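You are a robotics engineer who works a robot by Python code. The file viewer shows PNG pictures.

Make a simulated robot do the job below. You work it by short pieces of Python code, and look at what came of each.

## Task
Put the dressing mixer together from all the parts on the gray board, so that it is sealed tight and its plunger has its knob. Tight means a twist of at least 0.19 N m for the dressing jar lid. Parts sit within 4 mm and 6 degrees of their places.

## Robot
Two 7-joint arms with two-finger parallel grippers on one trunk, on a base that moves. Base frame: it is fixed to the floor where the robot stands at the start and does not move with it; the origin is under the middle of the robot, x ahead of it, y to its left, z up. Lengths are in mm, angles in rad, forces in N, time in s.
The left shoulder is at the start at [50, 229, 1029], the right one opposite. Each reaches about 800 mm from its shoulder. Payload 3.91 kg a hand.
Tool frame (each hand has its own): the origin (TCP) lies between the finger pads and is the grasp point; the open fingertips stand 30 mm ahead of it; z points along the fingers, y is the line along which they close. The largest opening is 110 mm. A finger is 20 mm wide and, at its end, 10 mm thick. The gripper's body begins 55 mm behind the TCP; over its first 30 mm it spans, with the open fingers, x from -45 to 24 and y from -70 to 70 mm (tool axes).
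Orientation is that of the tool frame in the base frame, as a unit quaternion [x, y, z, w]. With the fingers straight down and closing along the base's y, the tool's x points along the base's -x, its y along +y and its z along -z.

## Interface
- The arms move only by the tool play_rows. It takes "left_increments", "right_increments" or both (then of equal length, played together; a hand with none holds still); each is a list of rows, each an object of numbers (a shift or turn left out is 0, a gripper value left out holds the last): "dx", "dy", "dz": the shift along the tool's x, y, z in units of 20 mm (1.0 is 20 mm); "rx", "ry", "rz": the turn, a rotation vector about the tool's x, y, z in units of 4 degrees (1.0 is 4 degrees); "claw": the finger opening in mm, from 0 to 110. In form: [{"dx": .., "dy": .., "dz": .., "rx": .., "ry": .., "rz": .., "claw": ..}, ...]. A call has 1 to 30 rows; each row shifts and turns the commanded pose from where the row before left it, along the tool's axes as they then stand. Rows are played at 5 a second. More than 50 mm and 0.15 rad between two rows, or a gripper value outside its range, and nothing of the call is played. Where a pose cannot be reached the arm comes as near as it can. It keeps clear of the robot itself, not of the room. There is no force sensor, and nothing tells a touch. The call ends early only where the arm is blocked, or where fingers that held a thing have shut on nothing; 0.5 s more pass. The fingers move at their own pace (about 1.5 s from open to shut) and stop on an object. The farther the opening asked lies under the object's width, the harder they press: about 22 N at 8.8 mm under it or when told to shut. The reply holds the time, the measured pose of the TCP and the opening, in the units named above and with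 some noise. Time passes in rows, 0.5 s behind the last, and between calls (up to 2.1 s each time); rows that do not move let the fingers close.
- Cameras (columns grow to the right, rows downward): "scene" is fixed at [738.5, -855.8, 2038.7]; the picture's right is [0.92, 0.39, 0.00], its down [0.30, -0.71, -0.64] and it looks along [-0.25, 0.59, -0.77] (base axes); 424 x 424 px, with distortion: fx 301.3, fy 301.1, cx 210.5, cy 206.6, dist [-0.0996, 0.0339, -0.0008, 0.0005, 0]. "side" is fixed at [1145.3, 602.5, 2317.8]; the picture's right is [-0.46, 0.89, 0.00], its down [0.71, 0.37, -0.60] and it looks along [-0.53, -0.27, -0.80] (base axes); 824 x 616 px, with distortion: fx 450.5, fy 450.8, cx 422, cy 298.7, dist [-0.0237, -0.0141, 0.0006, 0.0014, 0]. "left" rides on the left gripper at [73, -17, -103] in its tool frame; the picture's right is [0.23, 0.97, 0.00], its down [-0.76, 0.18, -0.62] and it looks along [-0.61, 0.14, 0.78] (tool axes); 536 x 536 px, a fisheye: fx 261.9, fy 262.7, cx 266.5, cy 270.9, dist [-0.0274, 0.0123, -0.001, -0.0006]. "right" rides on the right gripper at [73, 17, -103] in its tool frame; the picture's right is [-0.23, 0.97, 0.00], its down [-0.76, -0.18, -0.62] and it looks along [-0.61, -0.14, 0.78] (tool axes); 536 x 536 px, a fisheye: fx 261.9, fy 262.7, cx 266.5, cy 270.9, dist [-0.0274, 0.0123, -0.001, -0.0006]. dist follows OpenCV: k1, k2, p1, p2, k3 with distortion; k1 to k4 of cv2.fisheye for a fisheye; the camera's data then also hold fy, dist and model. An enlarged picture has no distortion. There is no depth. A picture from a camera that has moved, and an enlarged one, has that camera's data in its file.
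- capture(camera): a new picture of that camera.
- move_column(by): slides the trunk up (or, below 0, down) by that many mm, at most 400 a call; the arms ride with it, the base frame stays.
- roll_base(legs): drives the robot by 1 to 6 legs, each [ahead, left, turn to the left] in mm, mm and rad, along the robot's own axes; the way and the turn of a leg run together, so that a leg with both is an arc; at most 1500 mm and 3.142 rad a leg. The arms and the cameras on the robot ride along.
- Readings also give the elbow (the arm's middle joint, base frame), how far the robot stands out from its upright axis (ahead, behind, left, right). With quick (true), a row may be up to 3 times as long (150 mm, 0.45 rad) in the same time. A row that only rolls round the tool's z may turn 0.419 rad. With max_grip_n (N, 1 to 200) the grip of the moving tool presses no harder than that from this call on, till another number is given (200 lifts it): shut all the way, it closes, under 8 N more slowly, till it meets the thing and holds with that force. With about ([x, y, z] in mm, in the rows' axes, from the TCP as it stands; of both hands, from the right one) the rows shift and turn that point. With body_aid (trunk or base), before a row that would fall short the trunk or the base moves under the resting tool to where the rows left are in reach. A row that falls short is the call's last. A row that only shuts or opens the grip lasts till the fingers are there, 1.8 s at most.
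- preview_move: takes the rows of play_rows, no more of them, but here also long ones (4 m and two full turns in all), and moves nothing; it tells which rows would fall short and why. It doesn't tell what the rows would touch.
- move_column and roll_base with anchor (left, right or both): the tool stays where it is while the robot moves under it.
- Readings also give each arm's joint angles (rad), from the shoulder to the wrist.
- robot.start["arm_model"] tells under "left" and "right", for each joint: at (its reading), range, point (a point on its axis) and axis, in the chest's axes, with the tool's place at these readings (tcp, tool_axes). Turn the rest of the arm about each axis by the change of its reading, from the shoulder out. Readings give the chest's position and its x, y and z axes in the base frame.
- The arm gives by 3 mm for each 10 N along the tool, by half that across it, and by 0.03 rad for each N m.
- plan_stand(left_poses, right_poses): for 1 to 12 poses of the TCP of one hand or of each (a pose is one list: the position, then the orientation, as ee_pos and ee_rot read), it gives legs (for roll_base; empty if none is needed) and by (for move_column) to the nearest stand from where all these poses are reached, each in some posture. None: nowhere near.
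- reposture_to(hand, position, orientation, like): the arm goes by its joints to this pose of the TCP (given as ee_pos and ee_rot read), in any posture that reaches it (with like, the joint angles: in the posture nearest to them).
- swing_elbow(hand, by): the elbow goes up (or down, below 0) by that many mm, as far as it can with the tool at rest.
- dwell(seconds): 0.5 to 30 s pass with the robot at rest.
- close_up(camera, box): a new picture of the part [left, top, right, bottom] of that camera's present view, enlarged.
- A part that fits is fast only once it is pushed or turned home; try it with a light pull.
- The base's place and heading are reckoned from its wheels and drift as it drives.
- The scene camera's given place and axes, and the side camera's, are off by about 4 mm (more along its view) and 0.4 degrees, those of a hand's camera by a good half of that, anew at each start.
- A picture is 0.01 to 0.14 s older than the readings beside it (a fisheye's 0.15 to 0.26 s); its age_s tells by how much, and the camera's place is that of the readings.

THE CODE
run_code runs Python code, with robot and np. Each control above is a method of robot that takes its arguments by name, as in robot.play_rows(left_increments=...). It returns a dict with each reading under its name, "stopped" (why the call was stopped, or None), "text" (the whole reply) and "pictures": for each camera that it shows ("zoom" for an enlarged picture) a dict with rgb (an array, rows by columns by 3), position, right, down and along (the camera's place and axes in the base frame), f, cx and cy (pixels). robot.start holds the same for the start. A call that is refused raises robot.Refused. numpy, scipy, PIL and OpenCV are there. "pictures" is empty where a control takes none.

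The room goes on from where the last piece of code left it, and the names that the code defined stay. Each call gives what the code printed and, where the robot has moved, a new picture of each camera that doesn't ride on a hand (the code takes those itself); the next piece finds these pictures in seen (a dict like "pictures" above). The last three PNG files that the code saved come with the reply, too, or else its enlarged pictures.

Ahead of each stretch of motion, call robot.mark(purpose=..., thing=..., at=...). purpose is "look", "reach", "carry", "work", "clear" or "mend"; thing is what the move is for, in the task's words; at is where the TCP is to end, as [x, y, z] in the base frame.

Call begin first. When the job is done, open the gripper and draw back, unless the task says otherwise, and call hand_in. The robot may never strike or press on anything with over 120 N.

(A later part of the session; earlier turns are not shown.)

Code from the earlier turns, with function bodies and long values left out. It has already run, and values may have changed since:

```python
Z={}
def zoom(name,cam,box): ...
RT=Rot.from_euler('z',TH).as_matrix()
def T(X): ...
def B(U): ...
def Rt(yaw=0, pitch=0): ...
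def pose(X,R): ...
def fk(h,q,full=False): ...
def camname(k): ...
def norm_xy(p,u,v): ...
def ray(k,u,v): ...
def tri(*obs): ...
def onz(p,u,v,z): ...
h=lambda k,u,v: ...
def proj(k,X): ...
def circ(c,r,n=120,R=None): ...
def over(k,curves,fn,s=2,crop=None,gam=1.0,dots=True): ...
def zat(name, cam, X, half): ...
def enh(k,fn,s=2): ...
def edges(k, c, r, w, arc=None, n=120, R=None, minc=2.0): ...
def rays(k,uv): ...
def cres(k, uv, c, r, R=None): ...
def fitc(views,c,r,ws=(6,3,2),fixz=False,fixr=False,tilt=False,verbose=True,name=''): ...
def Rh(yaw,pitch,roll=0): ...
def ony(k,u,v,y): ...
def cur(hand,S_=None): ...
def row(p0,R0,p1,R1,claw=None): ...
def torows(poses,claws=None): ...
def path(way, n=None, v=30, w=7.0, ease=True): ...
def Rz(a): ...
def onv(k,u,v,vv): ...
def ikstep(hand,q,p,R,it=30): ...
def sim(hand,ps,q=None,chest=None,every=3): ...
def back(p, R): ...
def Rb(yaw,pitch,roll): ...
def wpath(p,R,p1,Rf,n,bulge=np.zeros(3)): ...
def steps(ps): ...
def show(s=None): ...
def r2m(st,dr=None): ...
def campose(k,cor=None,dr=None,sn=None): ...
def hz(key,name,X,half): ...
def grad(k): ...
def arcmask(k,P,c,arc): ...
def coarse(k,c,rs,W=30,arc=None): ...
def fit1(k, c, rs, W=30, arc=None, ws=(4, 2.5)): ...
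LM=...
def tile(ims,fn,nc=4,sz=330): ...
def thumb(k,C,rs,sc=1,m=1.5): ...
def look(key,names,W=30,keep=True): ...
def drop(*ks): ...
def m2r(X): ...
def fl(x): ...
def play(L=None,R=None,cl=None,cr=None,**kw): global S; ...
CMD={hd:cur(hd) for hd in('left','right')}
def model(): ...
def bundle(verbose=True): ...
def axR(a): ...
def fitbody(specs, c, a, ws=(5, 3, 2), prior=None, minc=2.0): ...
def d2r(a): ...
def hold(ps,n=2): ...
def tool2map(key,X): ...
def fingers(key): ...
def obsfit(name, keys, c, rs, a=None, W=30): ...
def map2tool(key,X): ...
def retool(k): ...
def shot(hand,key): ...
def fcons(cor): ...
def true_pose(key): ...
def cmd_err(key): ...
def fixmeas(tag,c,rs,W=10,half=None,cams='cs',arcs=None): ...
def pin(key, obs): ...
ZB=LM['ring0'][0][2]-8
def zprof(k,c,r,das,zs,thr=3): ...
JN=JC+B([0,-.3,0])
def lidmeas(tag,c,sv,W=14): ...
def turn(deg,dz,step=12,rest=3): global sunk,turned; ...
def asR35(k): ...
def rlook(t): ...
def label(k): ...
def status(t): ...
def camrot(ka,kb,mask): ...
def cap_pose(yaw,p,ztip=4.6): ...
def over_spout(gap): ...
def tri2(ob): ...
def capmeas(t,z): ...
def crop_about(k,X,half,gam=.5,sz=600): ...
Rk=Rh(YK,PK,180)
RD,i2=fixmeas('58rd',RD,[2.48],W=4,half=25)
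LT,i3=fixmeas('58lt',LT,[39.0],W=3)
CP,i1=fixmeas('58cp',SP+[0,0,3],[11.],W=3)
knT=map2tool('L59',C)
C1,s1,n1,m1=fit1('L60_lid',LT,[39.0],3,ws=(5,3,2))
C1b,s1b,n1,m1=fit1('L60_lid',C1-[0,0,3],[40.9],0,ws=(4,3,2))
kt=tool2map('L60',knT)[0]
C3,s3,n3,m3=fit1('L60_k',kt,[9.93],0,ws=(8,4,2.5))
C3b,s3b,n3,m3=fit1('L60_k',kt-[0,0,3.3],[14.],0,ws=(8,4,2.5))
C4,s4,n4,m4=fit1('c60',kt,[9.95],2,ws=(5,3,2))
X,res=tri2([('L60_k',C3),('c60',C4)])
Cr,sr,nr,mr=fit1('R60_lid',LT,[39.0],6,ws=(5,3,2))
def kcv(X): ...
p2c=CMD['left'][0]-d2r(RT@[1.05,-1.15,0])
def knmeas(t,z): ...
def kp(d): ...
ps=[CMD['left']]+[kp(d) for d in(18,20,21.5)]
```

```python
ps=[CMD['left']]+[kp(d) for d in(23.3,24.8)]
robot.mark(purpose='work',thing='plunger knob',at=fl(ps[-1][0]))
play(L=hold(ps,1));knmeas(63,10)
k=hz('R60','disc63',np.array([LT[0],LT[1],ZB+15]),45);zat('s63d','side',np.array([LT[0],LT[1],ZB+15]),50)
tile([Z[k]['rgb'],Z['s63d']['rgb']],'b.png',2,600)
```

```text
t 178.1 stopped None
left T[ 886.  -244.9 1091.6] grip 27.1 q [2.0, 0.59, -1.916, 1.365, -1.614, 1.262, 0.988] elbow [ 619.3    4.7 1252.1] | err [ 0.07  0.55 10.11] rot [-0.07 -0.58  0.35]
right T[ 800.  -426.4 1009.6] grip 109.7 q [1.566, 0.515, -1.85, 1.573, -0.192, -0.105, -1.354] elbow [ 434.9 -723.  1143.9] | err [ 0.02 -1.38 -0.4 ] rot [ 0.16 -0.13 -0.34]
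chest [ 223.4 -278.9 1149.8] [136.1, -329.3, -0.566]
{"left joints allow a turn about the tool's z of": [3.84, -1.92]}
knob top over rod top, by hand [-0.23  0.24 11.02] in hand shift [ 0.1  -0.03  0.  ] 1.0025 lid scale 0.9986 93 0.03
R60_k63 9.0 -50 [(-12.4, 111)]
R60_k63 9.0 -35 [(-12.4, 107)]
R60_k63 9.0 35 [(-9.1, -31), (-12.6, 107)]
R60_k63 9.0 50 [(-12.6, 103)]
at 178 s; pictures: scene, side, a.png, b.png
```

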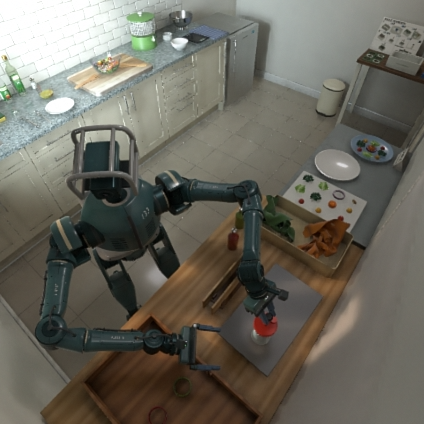

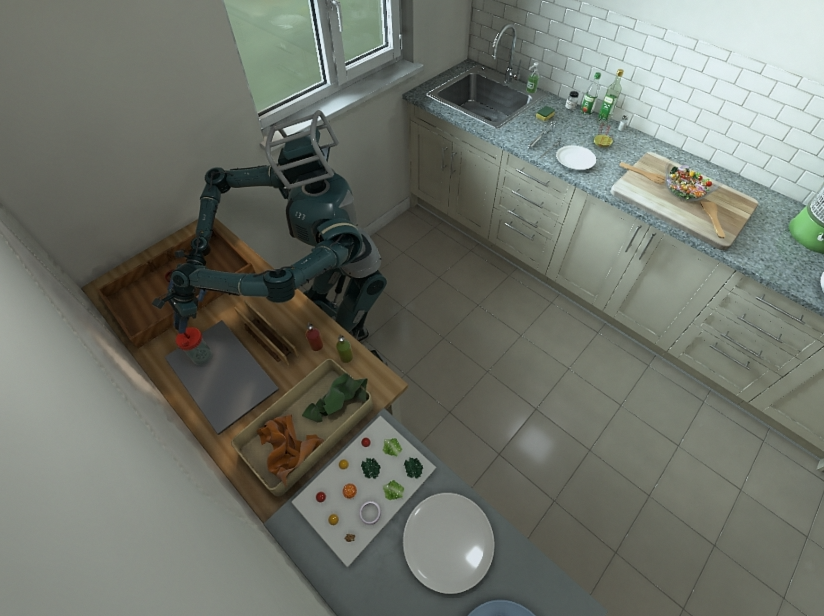

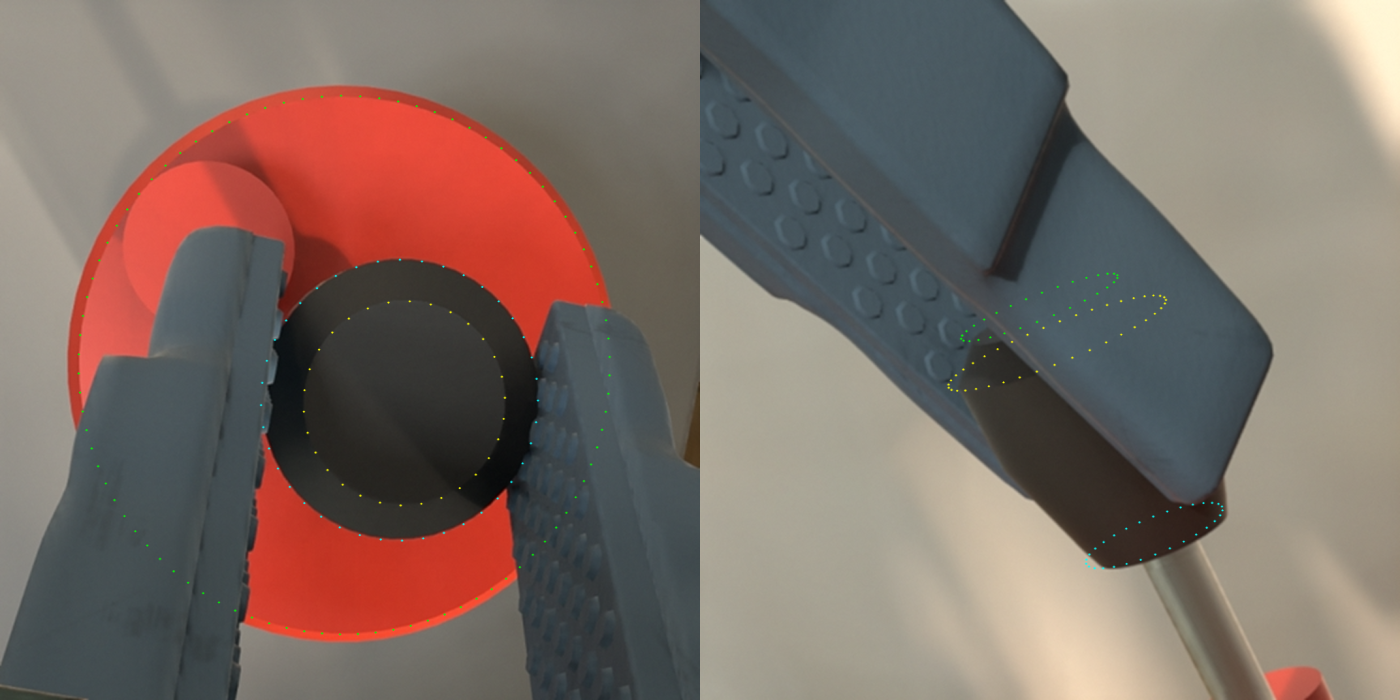

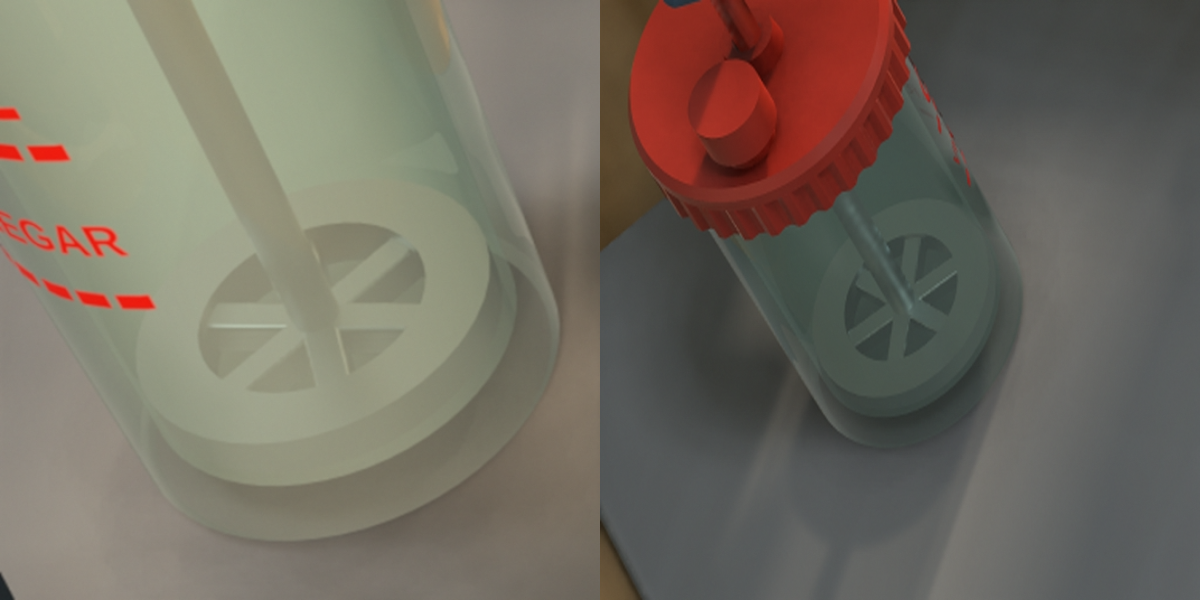

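```python
ps=[CMD['left']]+[kp(d) for d in(21,17,13,10.5,9)]
robot.mark(purpose='work',thing='plunger knob',at=fl(ps[-1][0]))
play(L=hold(ps,1));knmeas(64,17)
k=hz('R60','disc64',np.array([LT[0],LT[1],ZB+15]),45);zat('s64d','side',np.array([LT[0],LT[1],ZB+15]),50)
tile([Z['R60_disc63']['rgb'],Z[k]['rgb'],Z['s63d']['rgb'],Z['s64d']['rgb']],'b.png',2,600)
```

```text
t 179.6 stopped None
left T[ 885.2 -244.7 1098.3] grip 27.1 q [2.011, 0.586, -1.906, 1.353, -1.597, 1.285, 0.972] elbow [ 617.5    6.  1259.7] | err [0.68 0.75 1.01] rot [0.11 0.13 0.29]
right T[ 800.4 -427.1 1008.9] grip 109.7 q [1.567, 0.515, -1.852, 1.573, -0.19, -0.105, -1.354] elbow [ 431.2 -721.3 1141.4] | err [ 0.43 -2.09 -1.1 ] rot [ 0.13 -0.04 -0.17]
chest [ 224.6 -278.4 1148.7] [136.1, -329.3, -0.566]
{"left joints allow a turn about the tool's z of": [3.84, -1.92]}
knob top over rod top, by hand [-0.18  0.21 17.85] in hand shift [ 0.06 -0.02  0.  ] 1.0019 lid scale 1.0039 90 0.03
R60_k64 9.0 -50 [(-6.6, 112)]
R60_k64 9.0 -35 [(-6.5, 87)]
R60_k64 9.0 35 [(-2.4, -25), (-6.0, 98)]
R60_k64 9.0 50 []
at 180 s; pictures: scene, side, a.png, b.png
```

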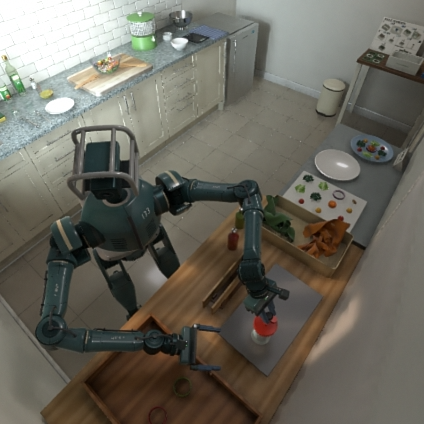

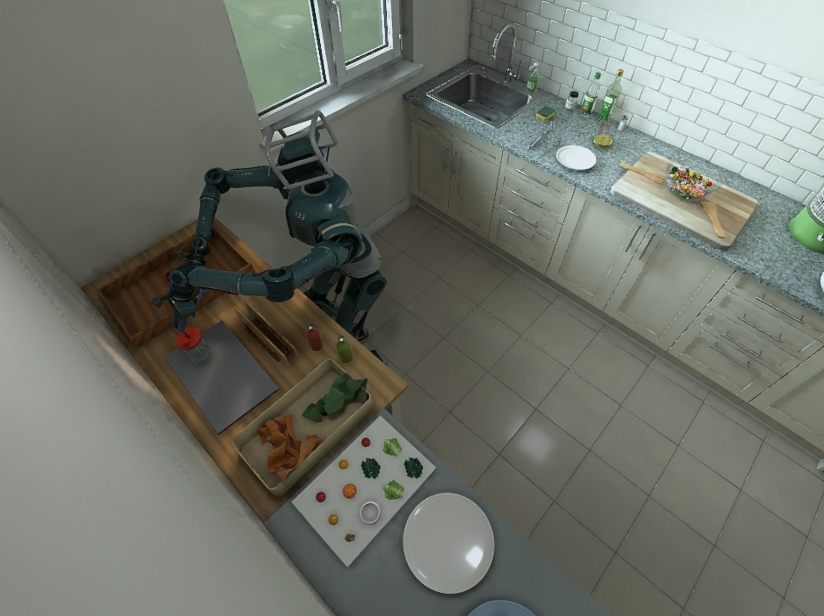

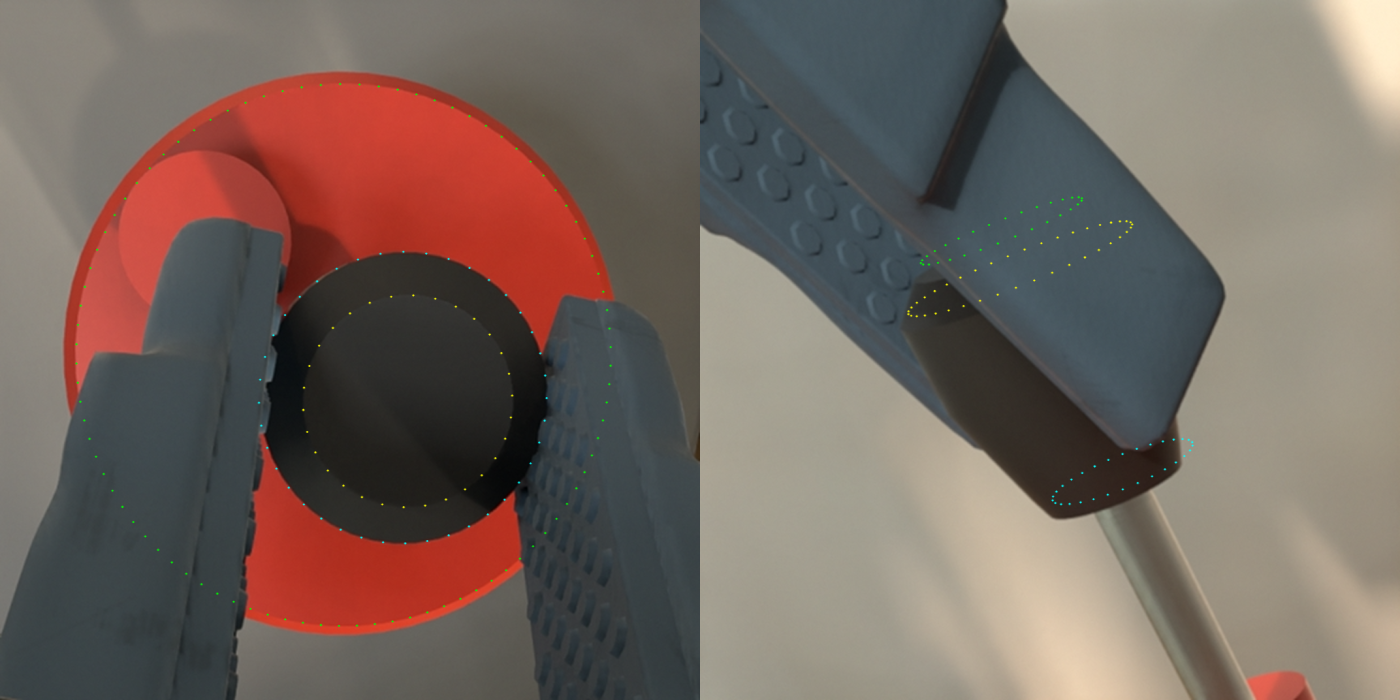

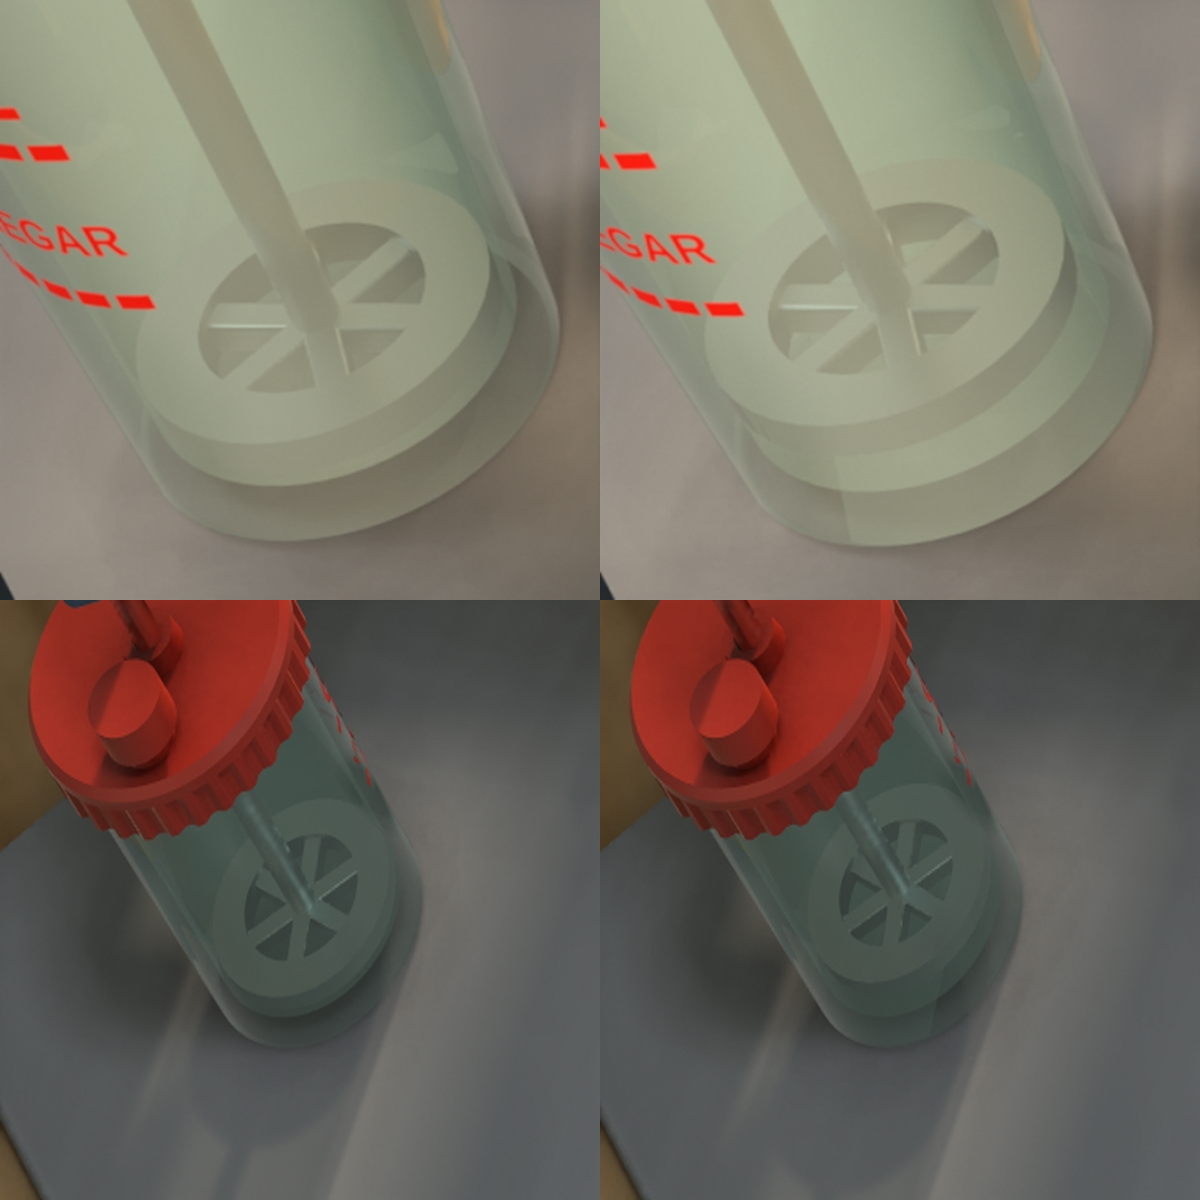

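```python
ps=[CMD['left']]+[kp(d) for d in(12,15.5,17.3)]
robot.mark(purpose='work',thing='plunger knob',at=fl(ps[-1][0]))
play(L=hold(ps,1))
pl=CMD['left'][0];pe=pl-60*Rk[:,2]+RT@[-75,35,20]
robot.mark(purpose='clear',thing='plunger knob',at=fl(pe))
ps=[CMD['left']]+path([CMD['left'],(pl-45*Rk[:,2],Rk),(pe,Rk)],v=24)
t=robot.preview_move(left_increments=torows(ps))['text'];print(t);assert 'every row' in t
play(L=hold(ps,1),cl=65)
KT,i4=fixmeas('65k',RD+[0,0,11],[9.95],W=3);print('knob top over rod top',RT.T@(KT-RD))
LT2,i3=fixmeas('65lt',LT,[39.0],W=3);print('lid top',T(m2r(LT2)),(LT2-JN)[2])
CP2,i1=fixmeas('65cp',CP,[11.],W=3);d=RT.T@(CP2-LT2);print('cap',d,np.degrees(np.arctan2(d[1],d[0])))
mid=LT-[0,0,30];shot('right','R65');hz('R65','all',mid,115);zat('s65','side',mid,130);zat('c65','scene',B([880,-130,900]),260)
tile([Z[k]['rgb'] for k in('R65_all','s65','c65')],'a.png',3,600);tile(i4+i3+i1,'b.png',6,280)
```

```text
t 180.6 stopped None
left T[ 884.8 -245.8 1091.7] grip 27.1 q [2.002, 0.593, -1.911, 1.368, -1.611, 1.269, 0.986] elbow [ 617.7    5.2 1255.5] | err [-0.02 -0.31  2.71] rot [-0.08 -0.14  0.23]
right T[ 800.  -427.2 1009.1] grip 109.7 q [1.566, 0.515, -1.852, 1.573, -0.19, -0.105, -1.354] elbow [ 431.2 -721.3 1141.4] | err [ 0.05 -2.2  -0.9 ] rot [ 0.04  0.1  -0.33]
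chest [ 224.2 -278.4 1148.8] [136.1, -329.3, -0.566]
{"left joints allow a turn about the tool's z of": [3.84, -1.92]}
every row is in reach
t 183.5 stopped None
left T[ 782.7 -208.7 1163.6] grip 64.9 q [2.236, 0.798, -1.857, 1.766, -1.534, 1.473, 1.134] elbow [ 573.7   72.7 1287.7] | err [ 0.98 -0.65  1.63] rot [ 0.02 -0.35  0.37]
right T[ 800.3 -427.1 1008.8] grip 109.7 q [1.564, 0.515, -1.85, 1.571, -0.192, -0.105, -1.354] elbow [ 434.5 -725.3 1140.7] | err [ 0.34 -2.12 -1.2 ] rot [ 0.08  0.02 -0.34]
chest [ 224.5 -278.3 1149.2] [136.1, -329.3, -0.566]
{"left joints allow a turn about the tool's z of": [4.014, -1.92]}
c65k d [-0.34  0.27] 1.004 120 0.02
s65k d [-0.37 -0.  ] 1.001 114 0.1
knob top over rod top [-0.347  0.185 11.205]
c65lt d [-0.28  0.05] 0.998 96 0.04
s65lt d [-0.17  0.06] 0.998 108 0.07
lid top [ 894.9 -247.  1008.3] 7.55872672732437
c65cp d [-0.11  0.06] 1.005 84 0.05
s65cp d [-0.12  0.05] 1.001 115 0.03
cap [14.647 21.524 19.241] 55.7648872567489
at 183 s; pictures: scene, side, a.png, b.png
```

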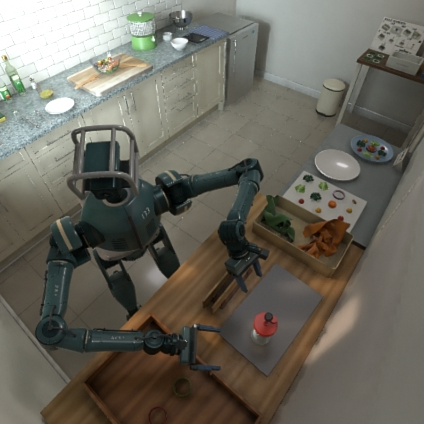

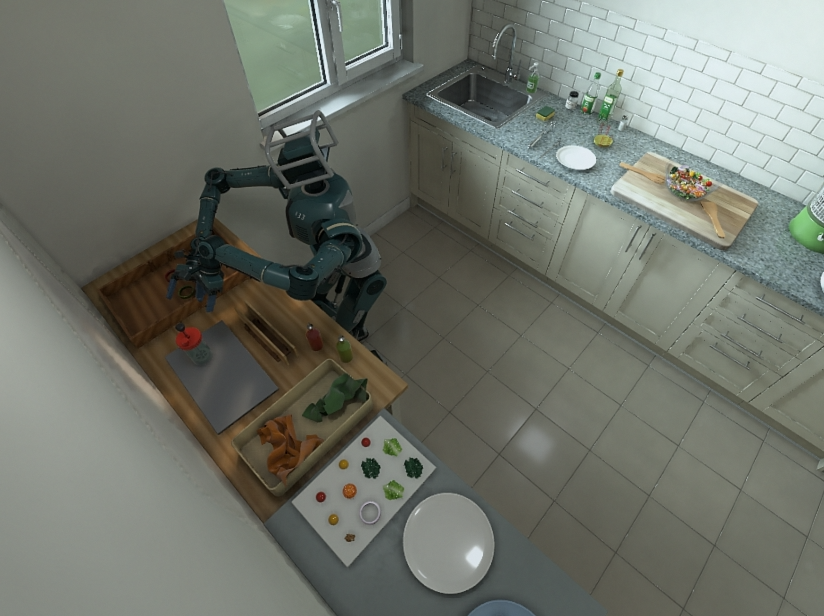

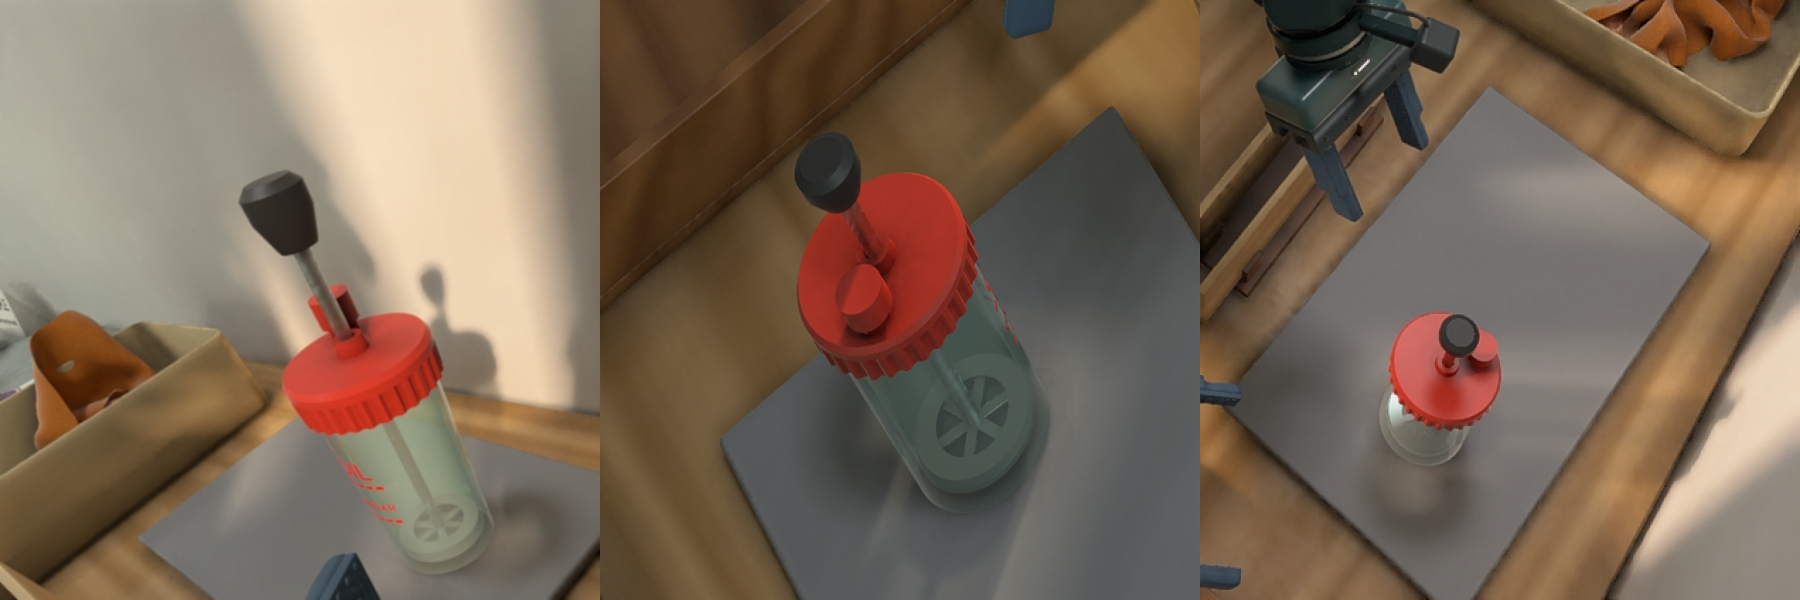

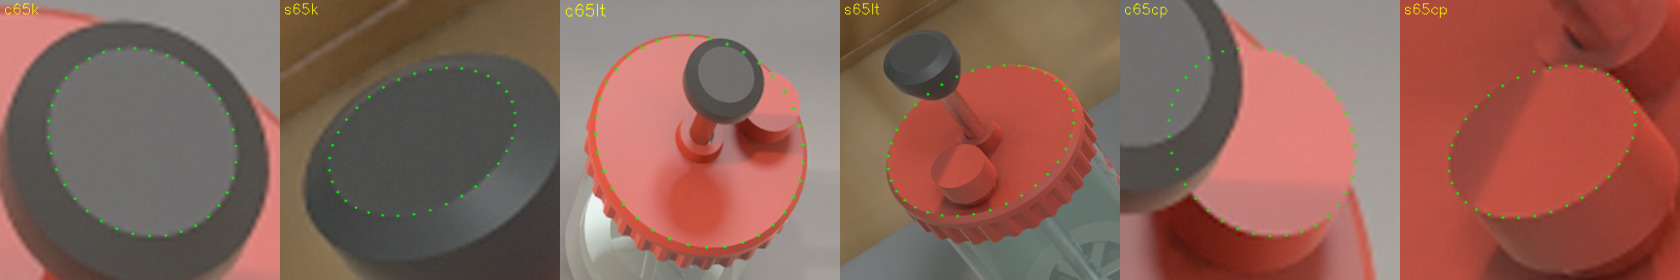

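```python
a=robot.start['pictures']['side']['rgb'][200:580,70:450];b=seen['side']['rgb'][200:580,70:450]
c_=robot.start['pictures']['scene']['rgb'][104:424,60:380];d_=seen['scene']['rgb'][104:424,60:380]
tile([a,b,c_,d_],'a.png',2,760)
print('jar moved from start by',np.linalg.norm((LT2-LM['jar0'][0])[:2]).round(1))
```

```text
jar moved from start by 42.2
at 183 s; pictures: a.png
```

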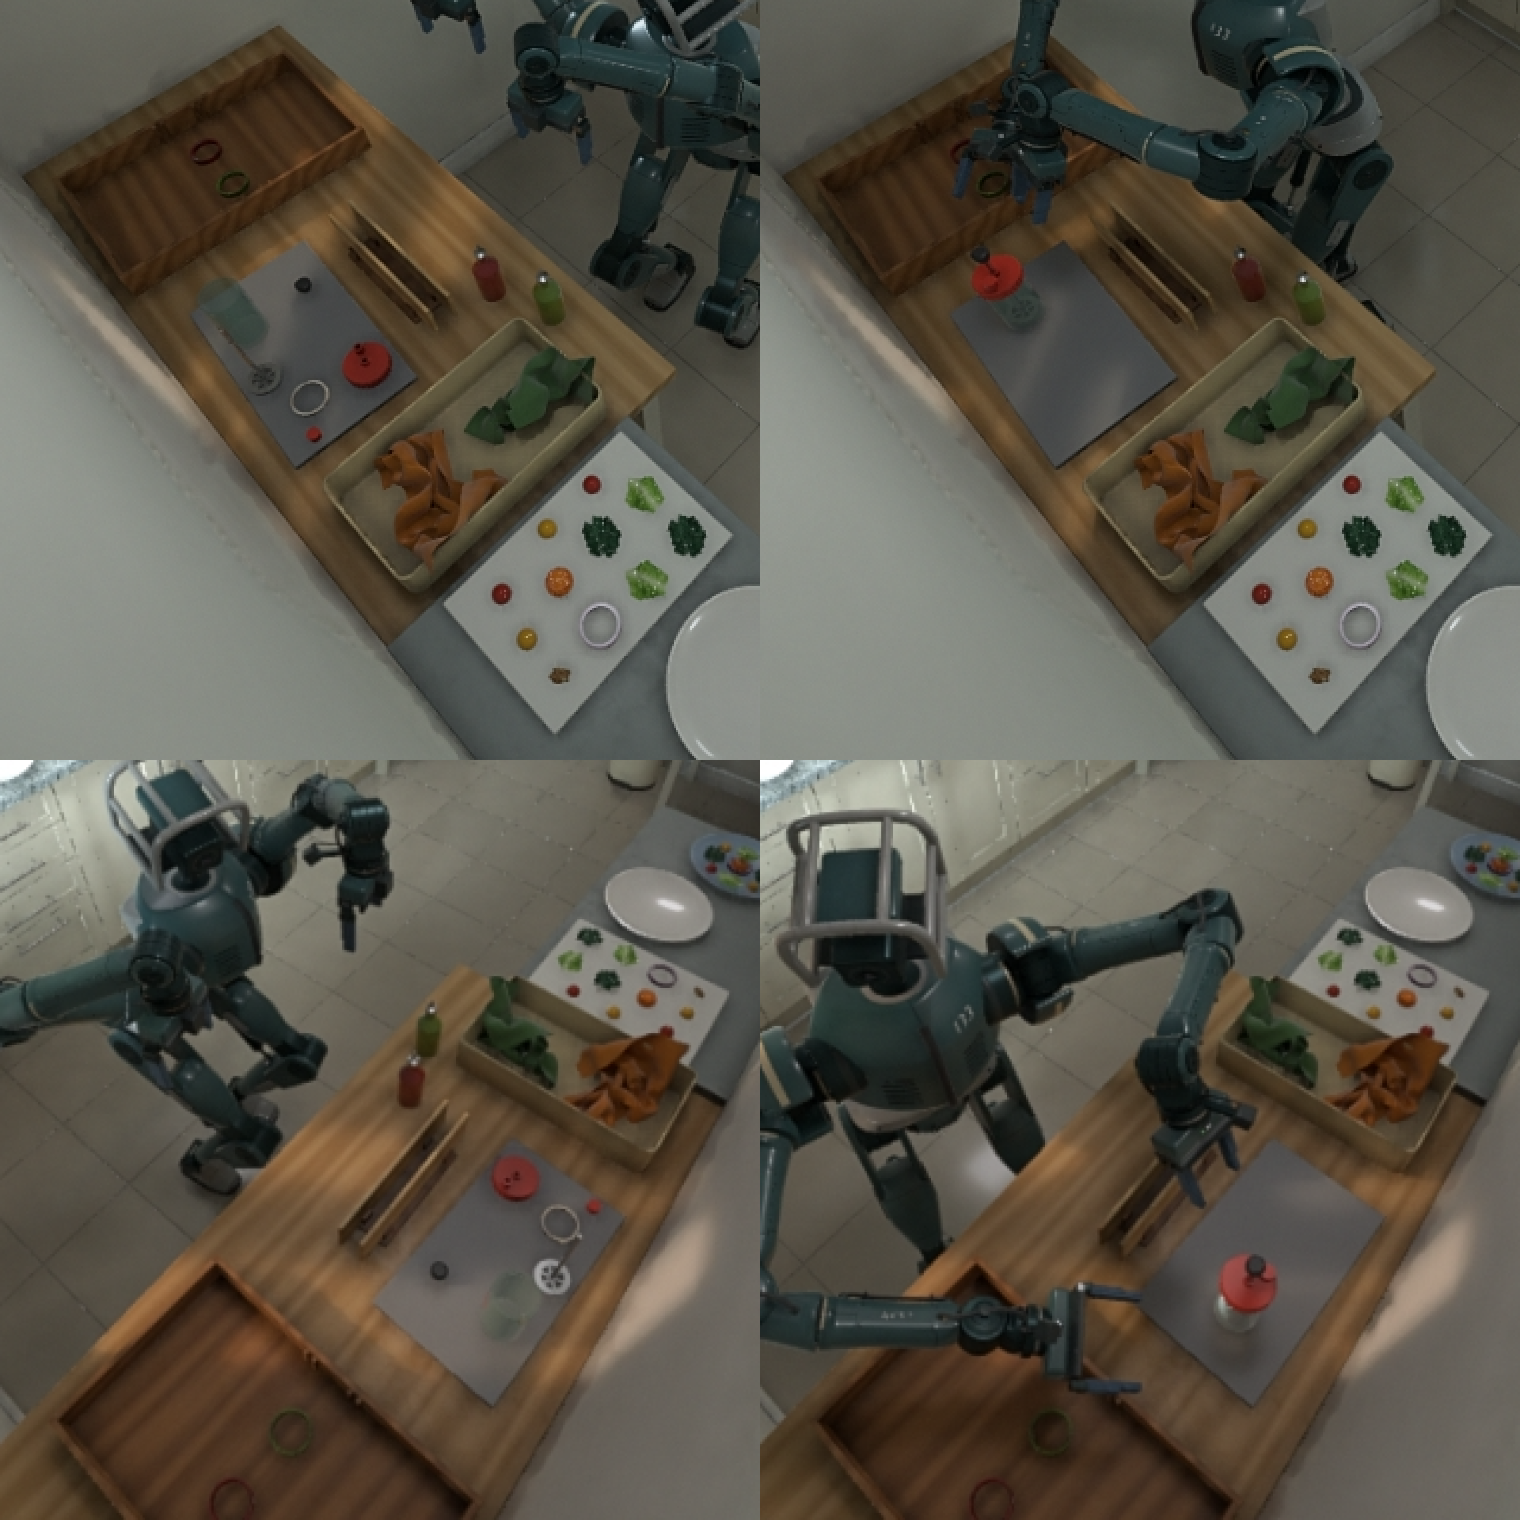

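Request:
hand_in()

```text
Handed in.
```

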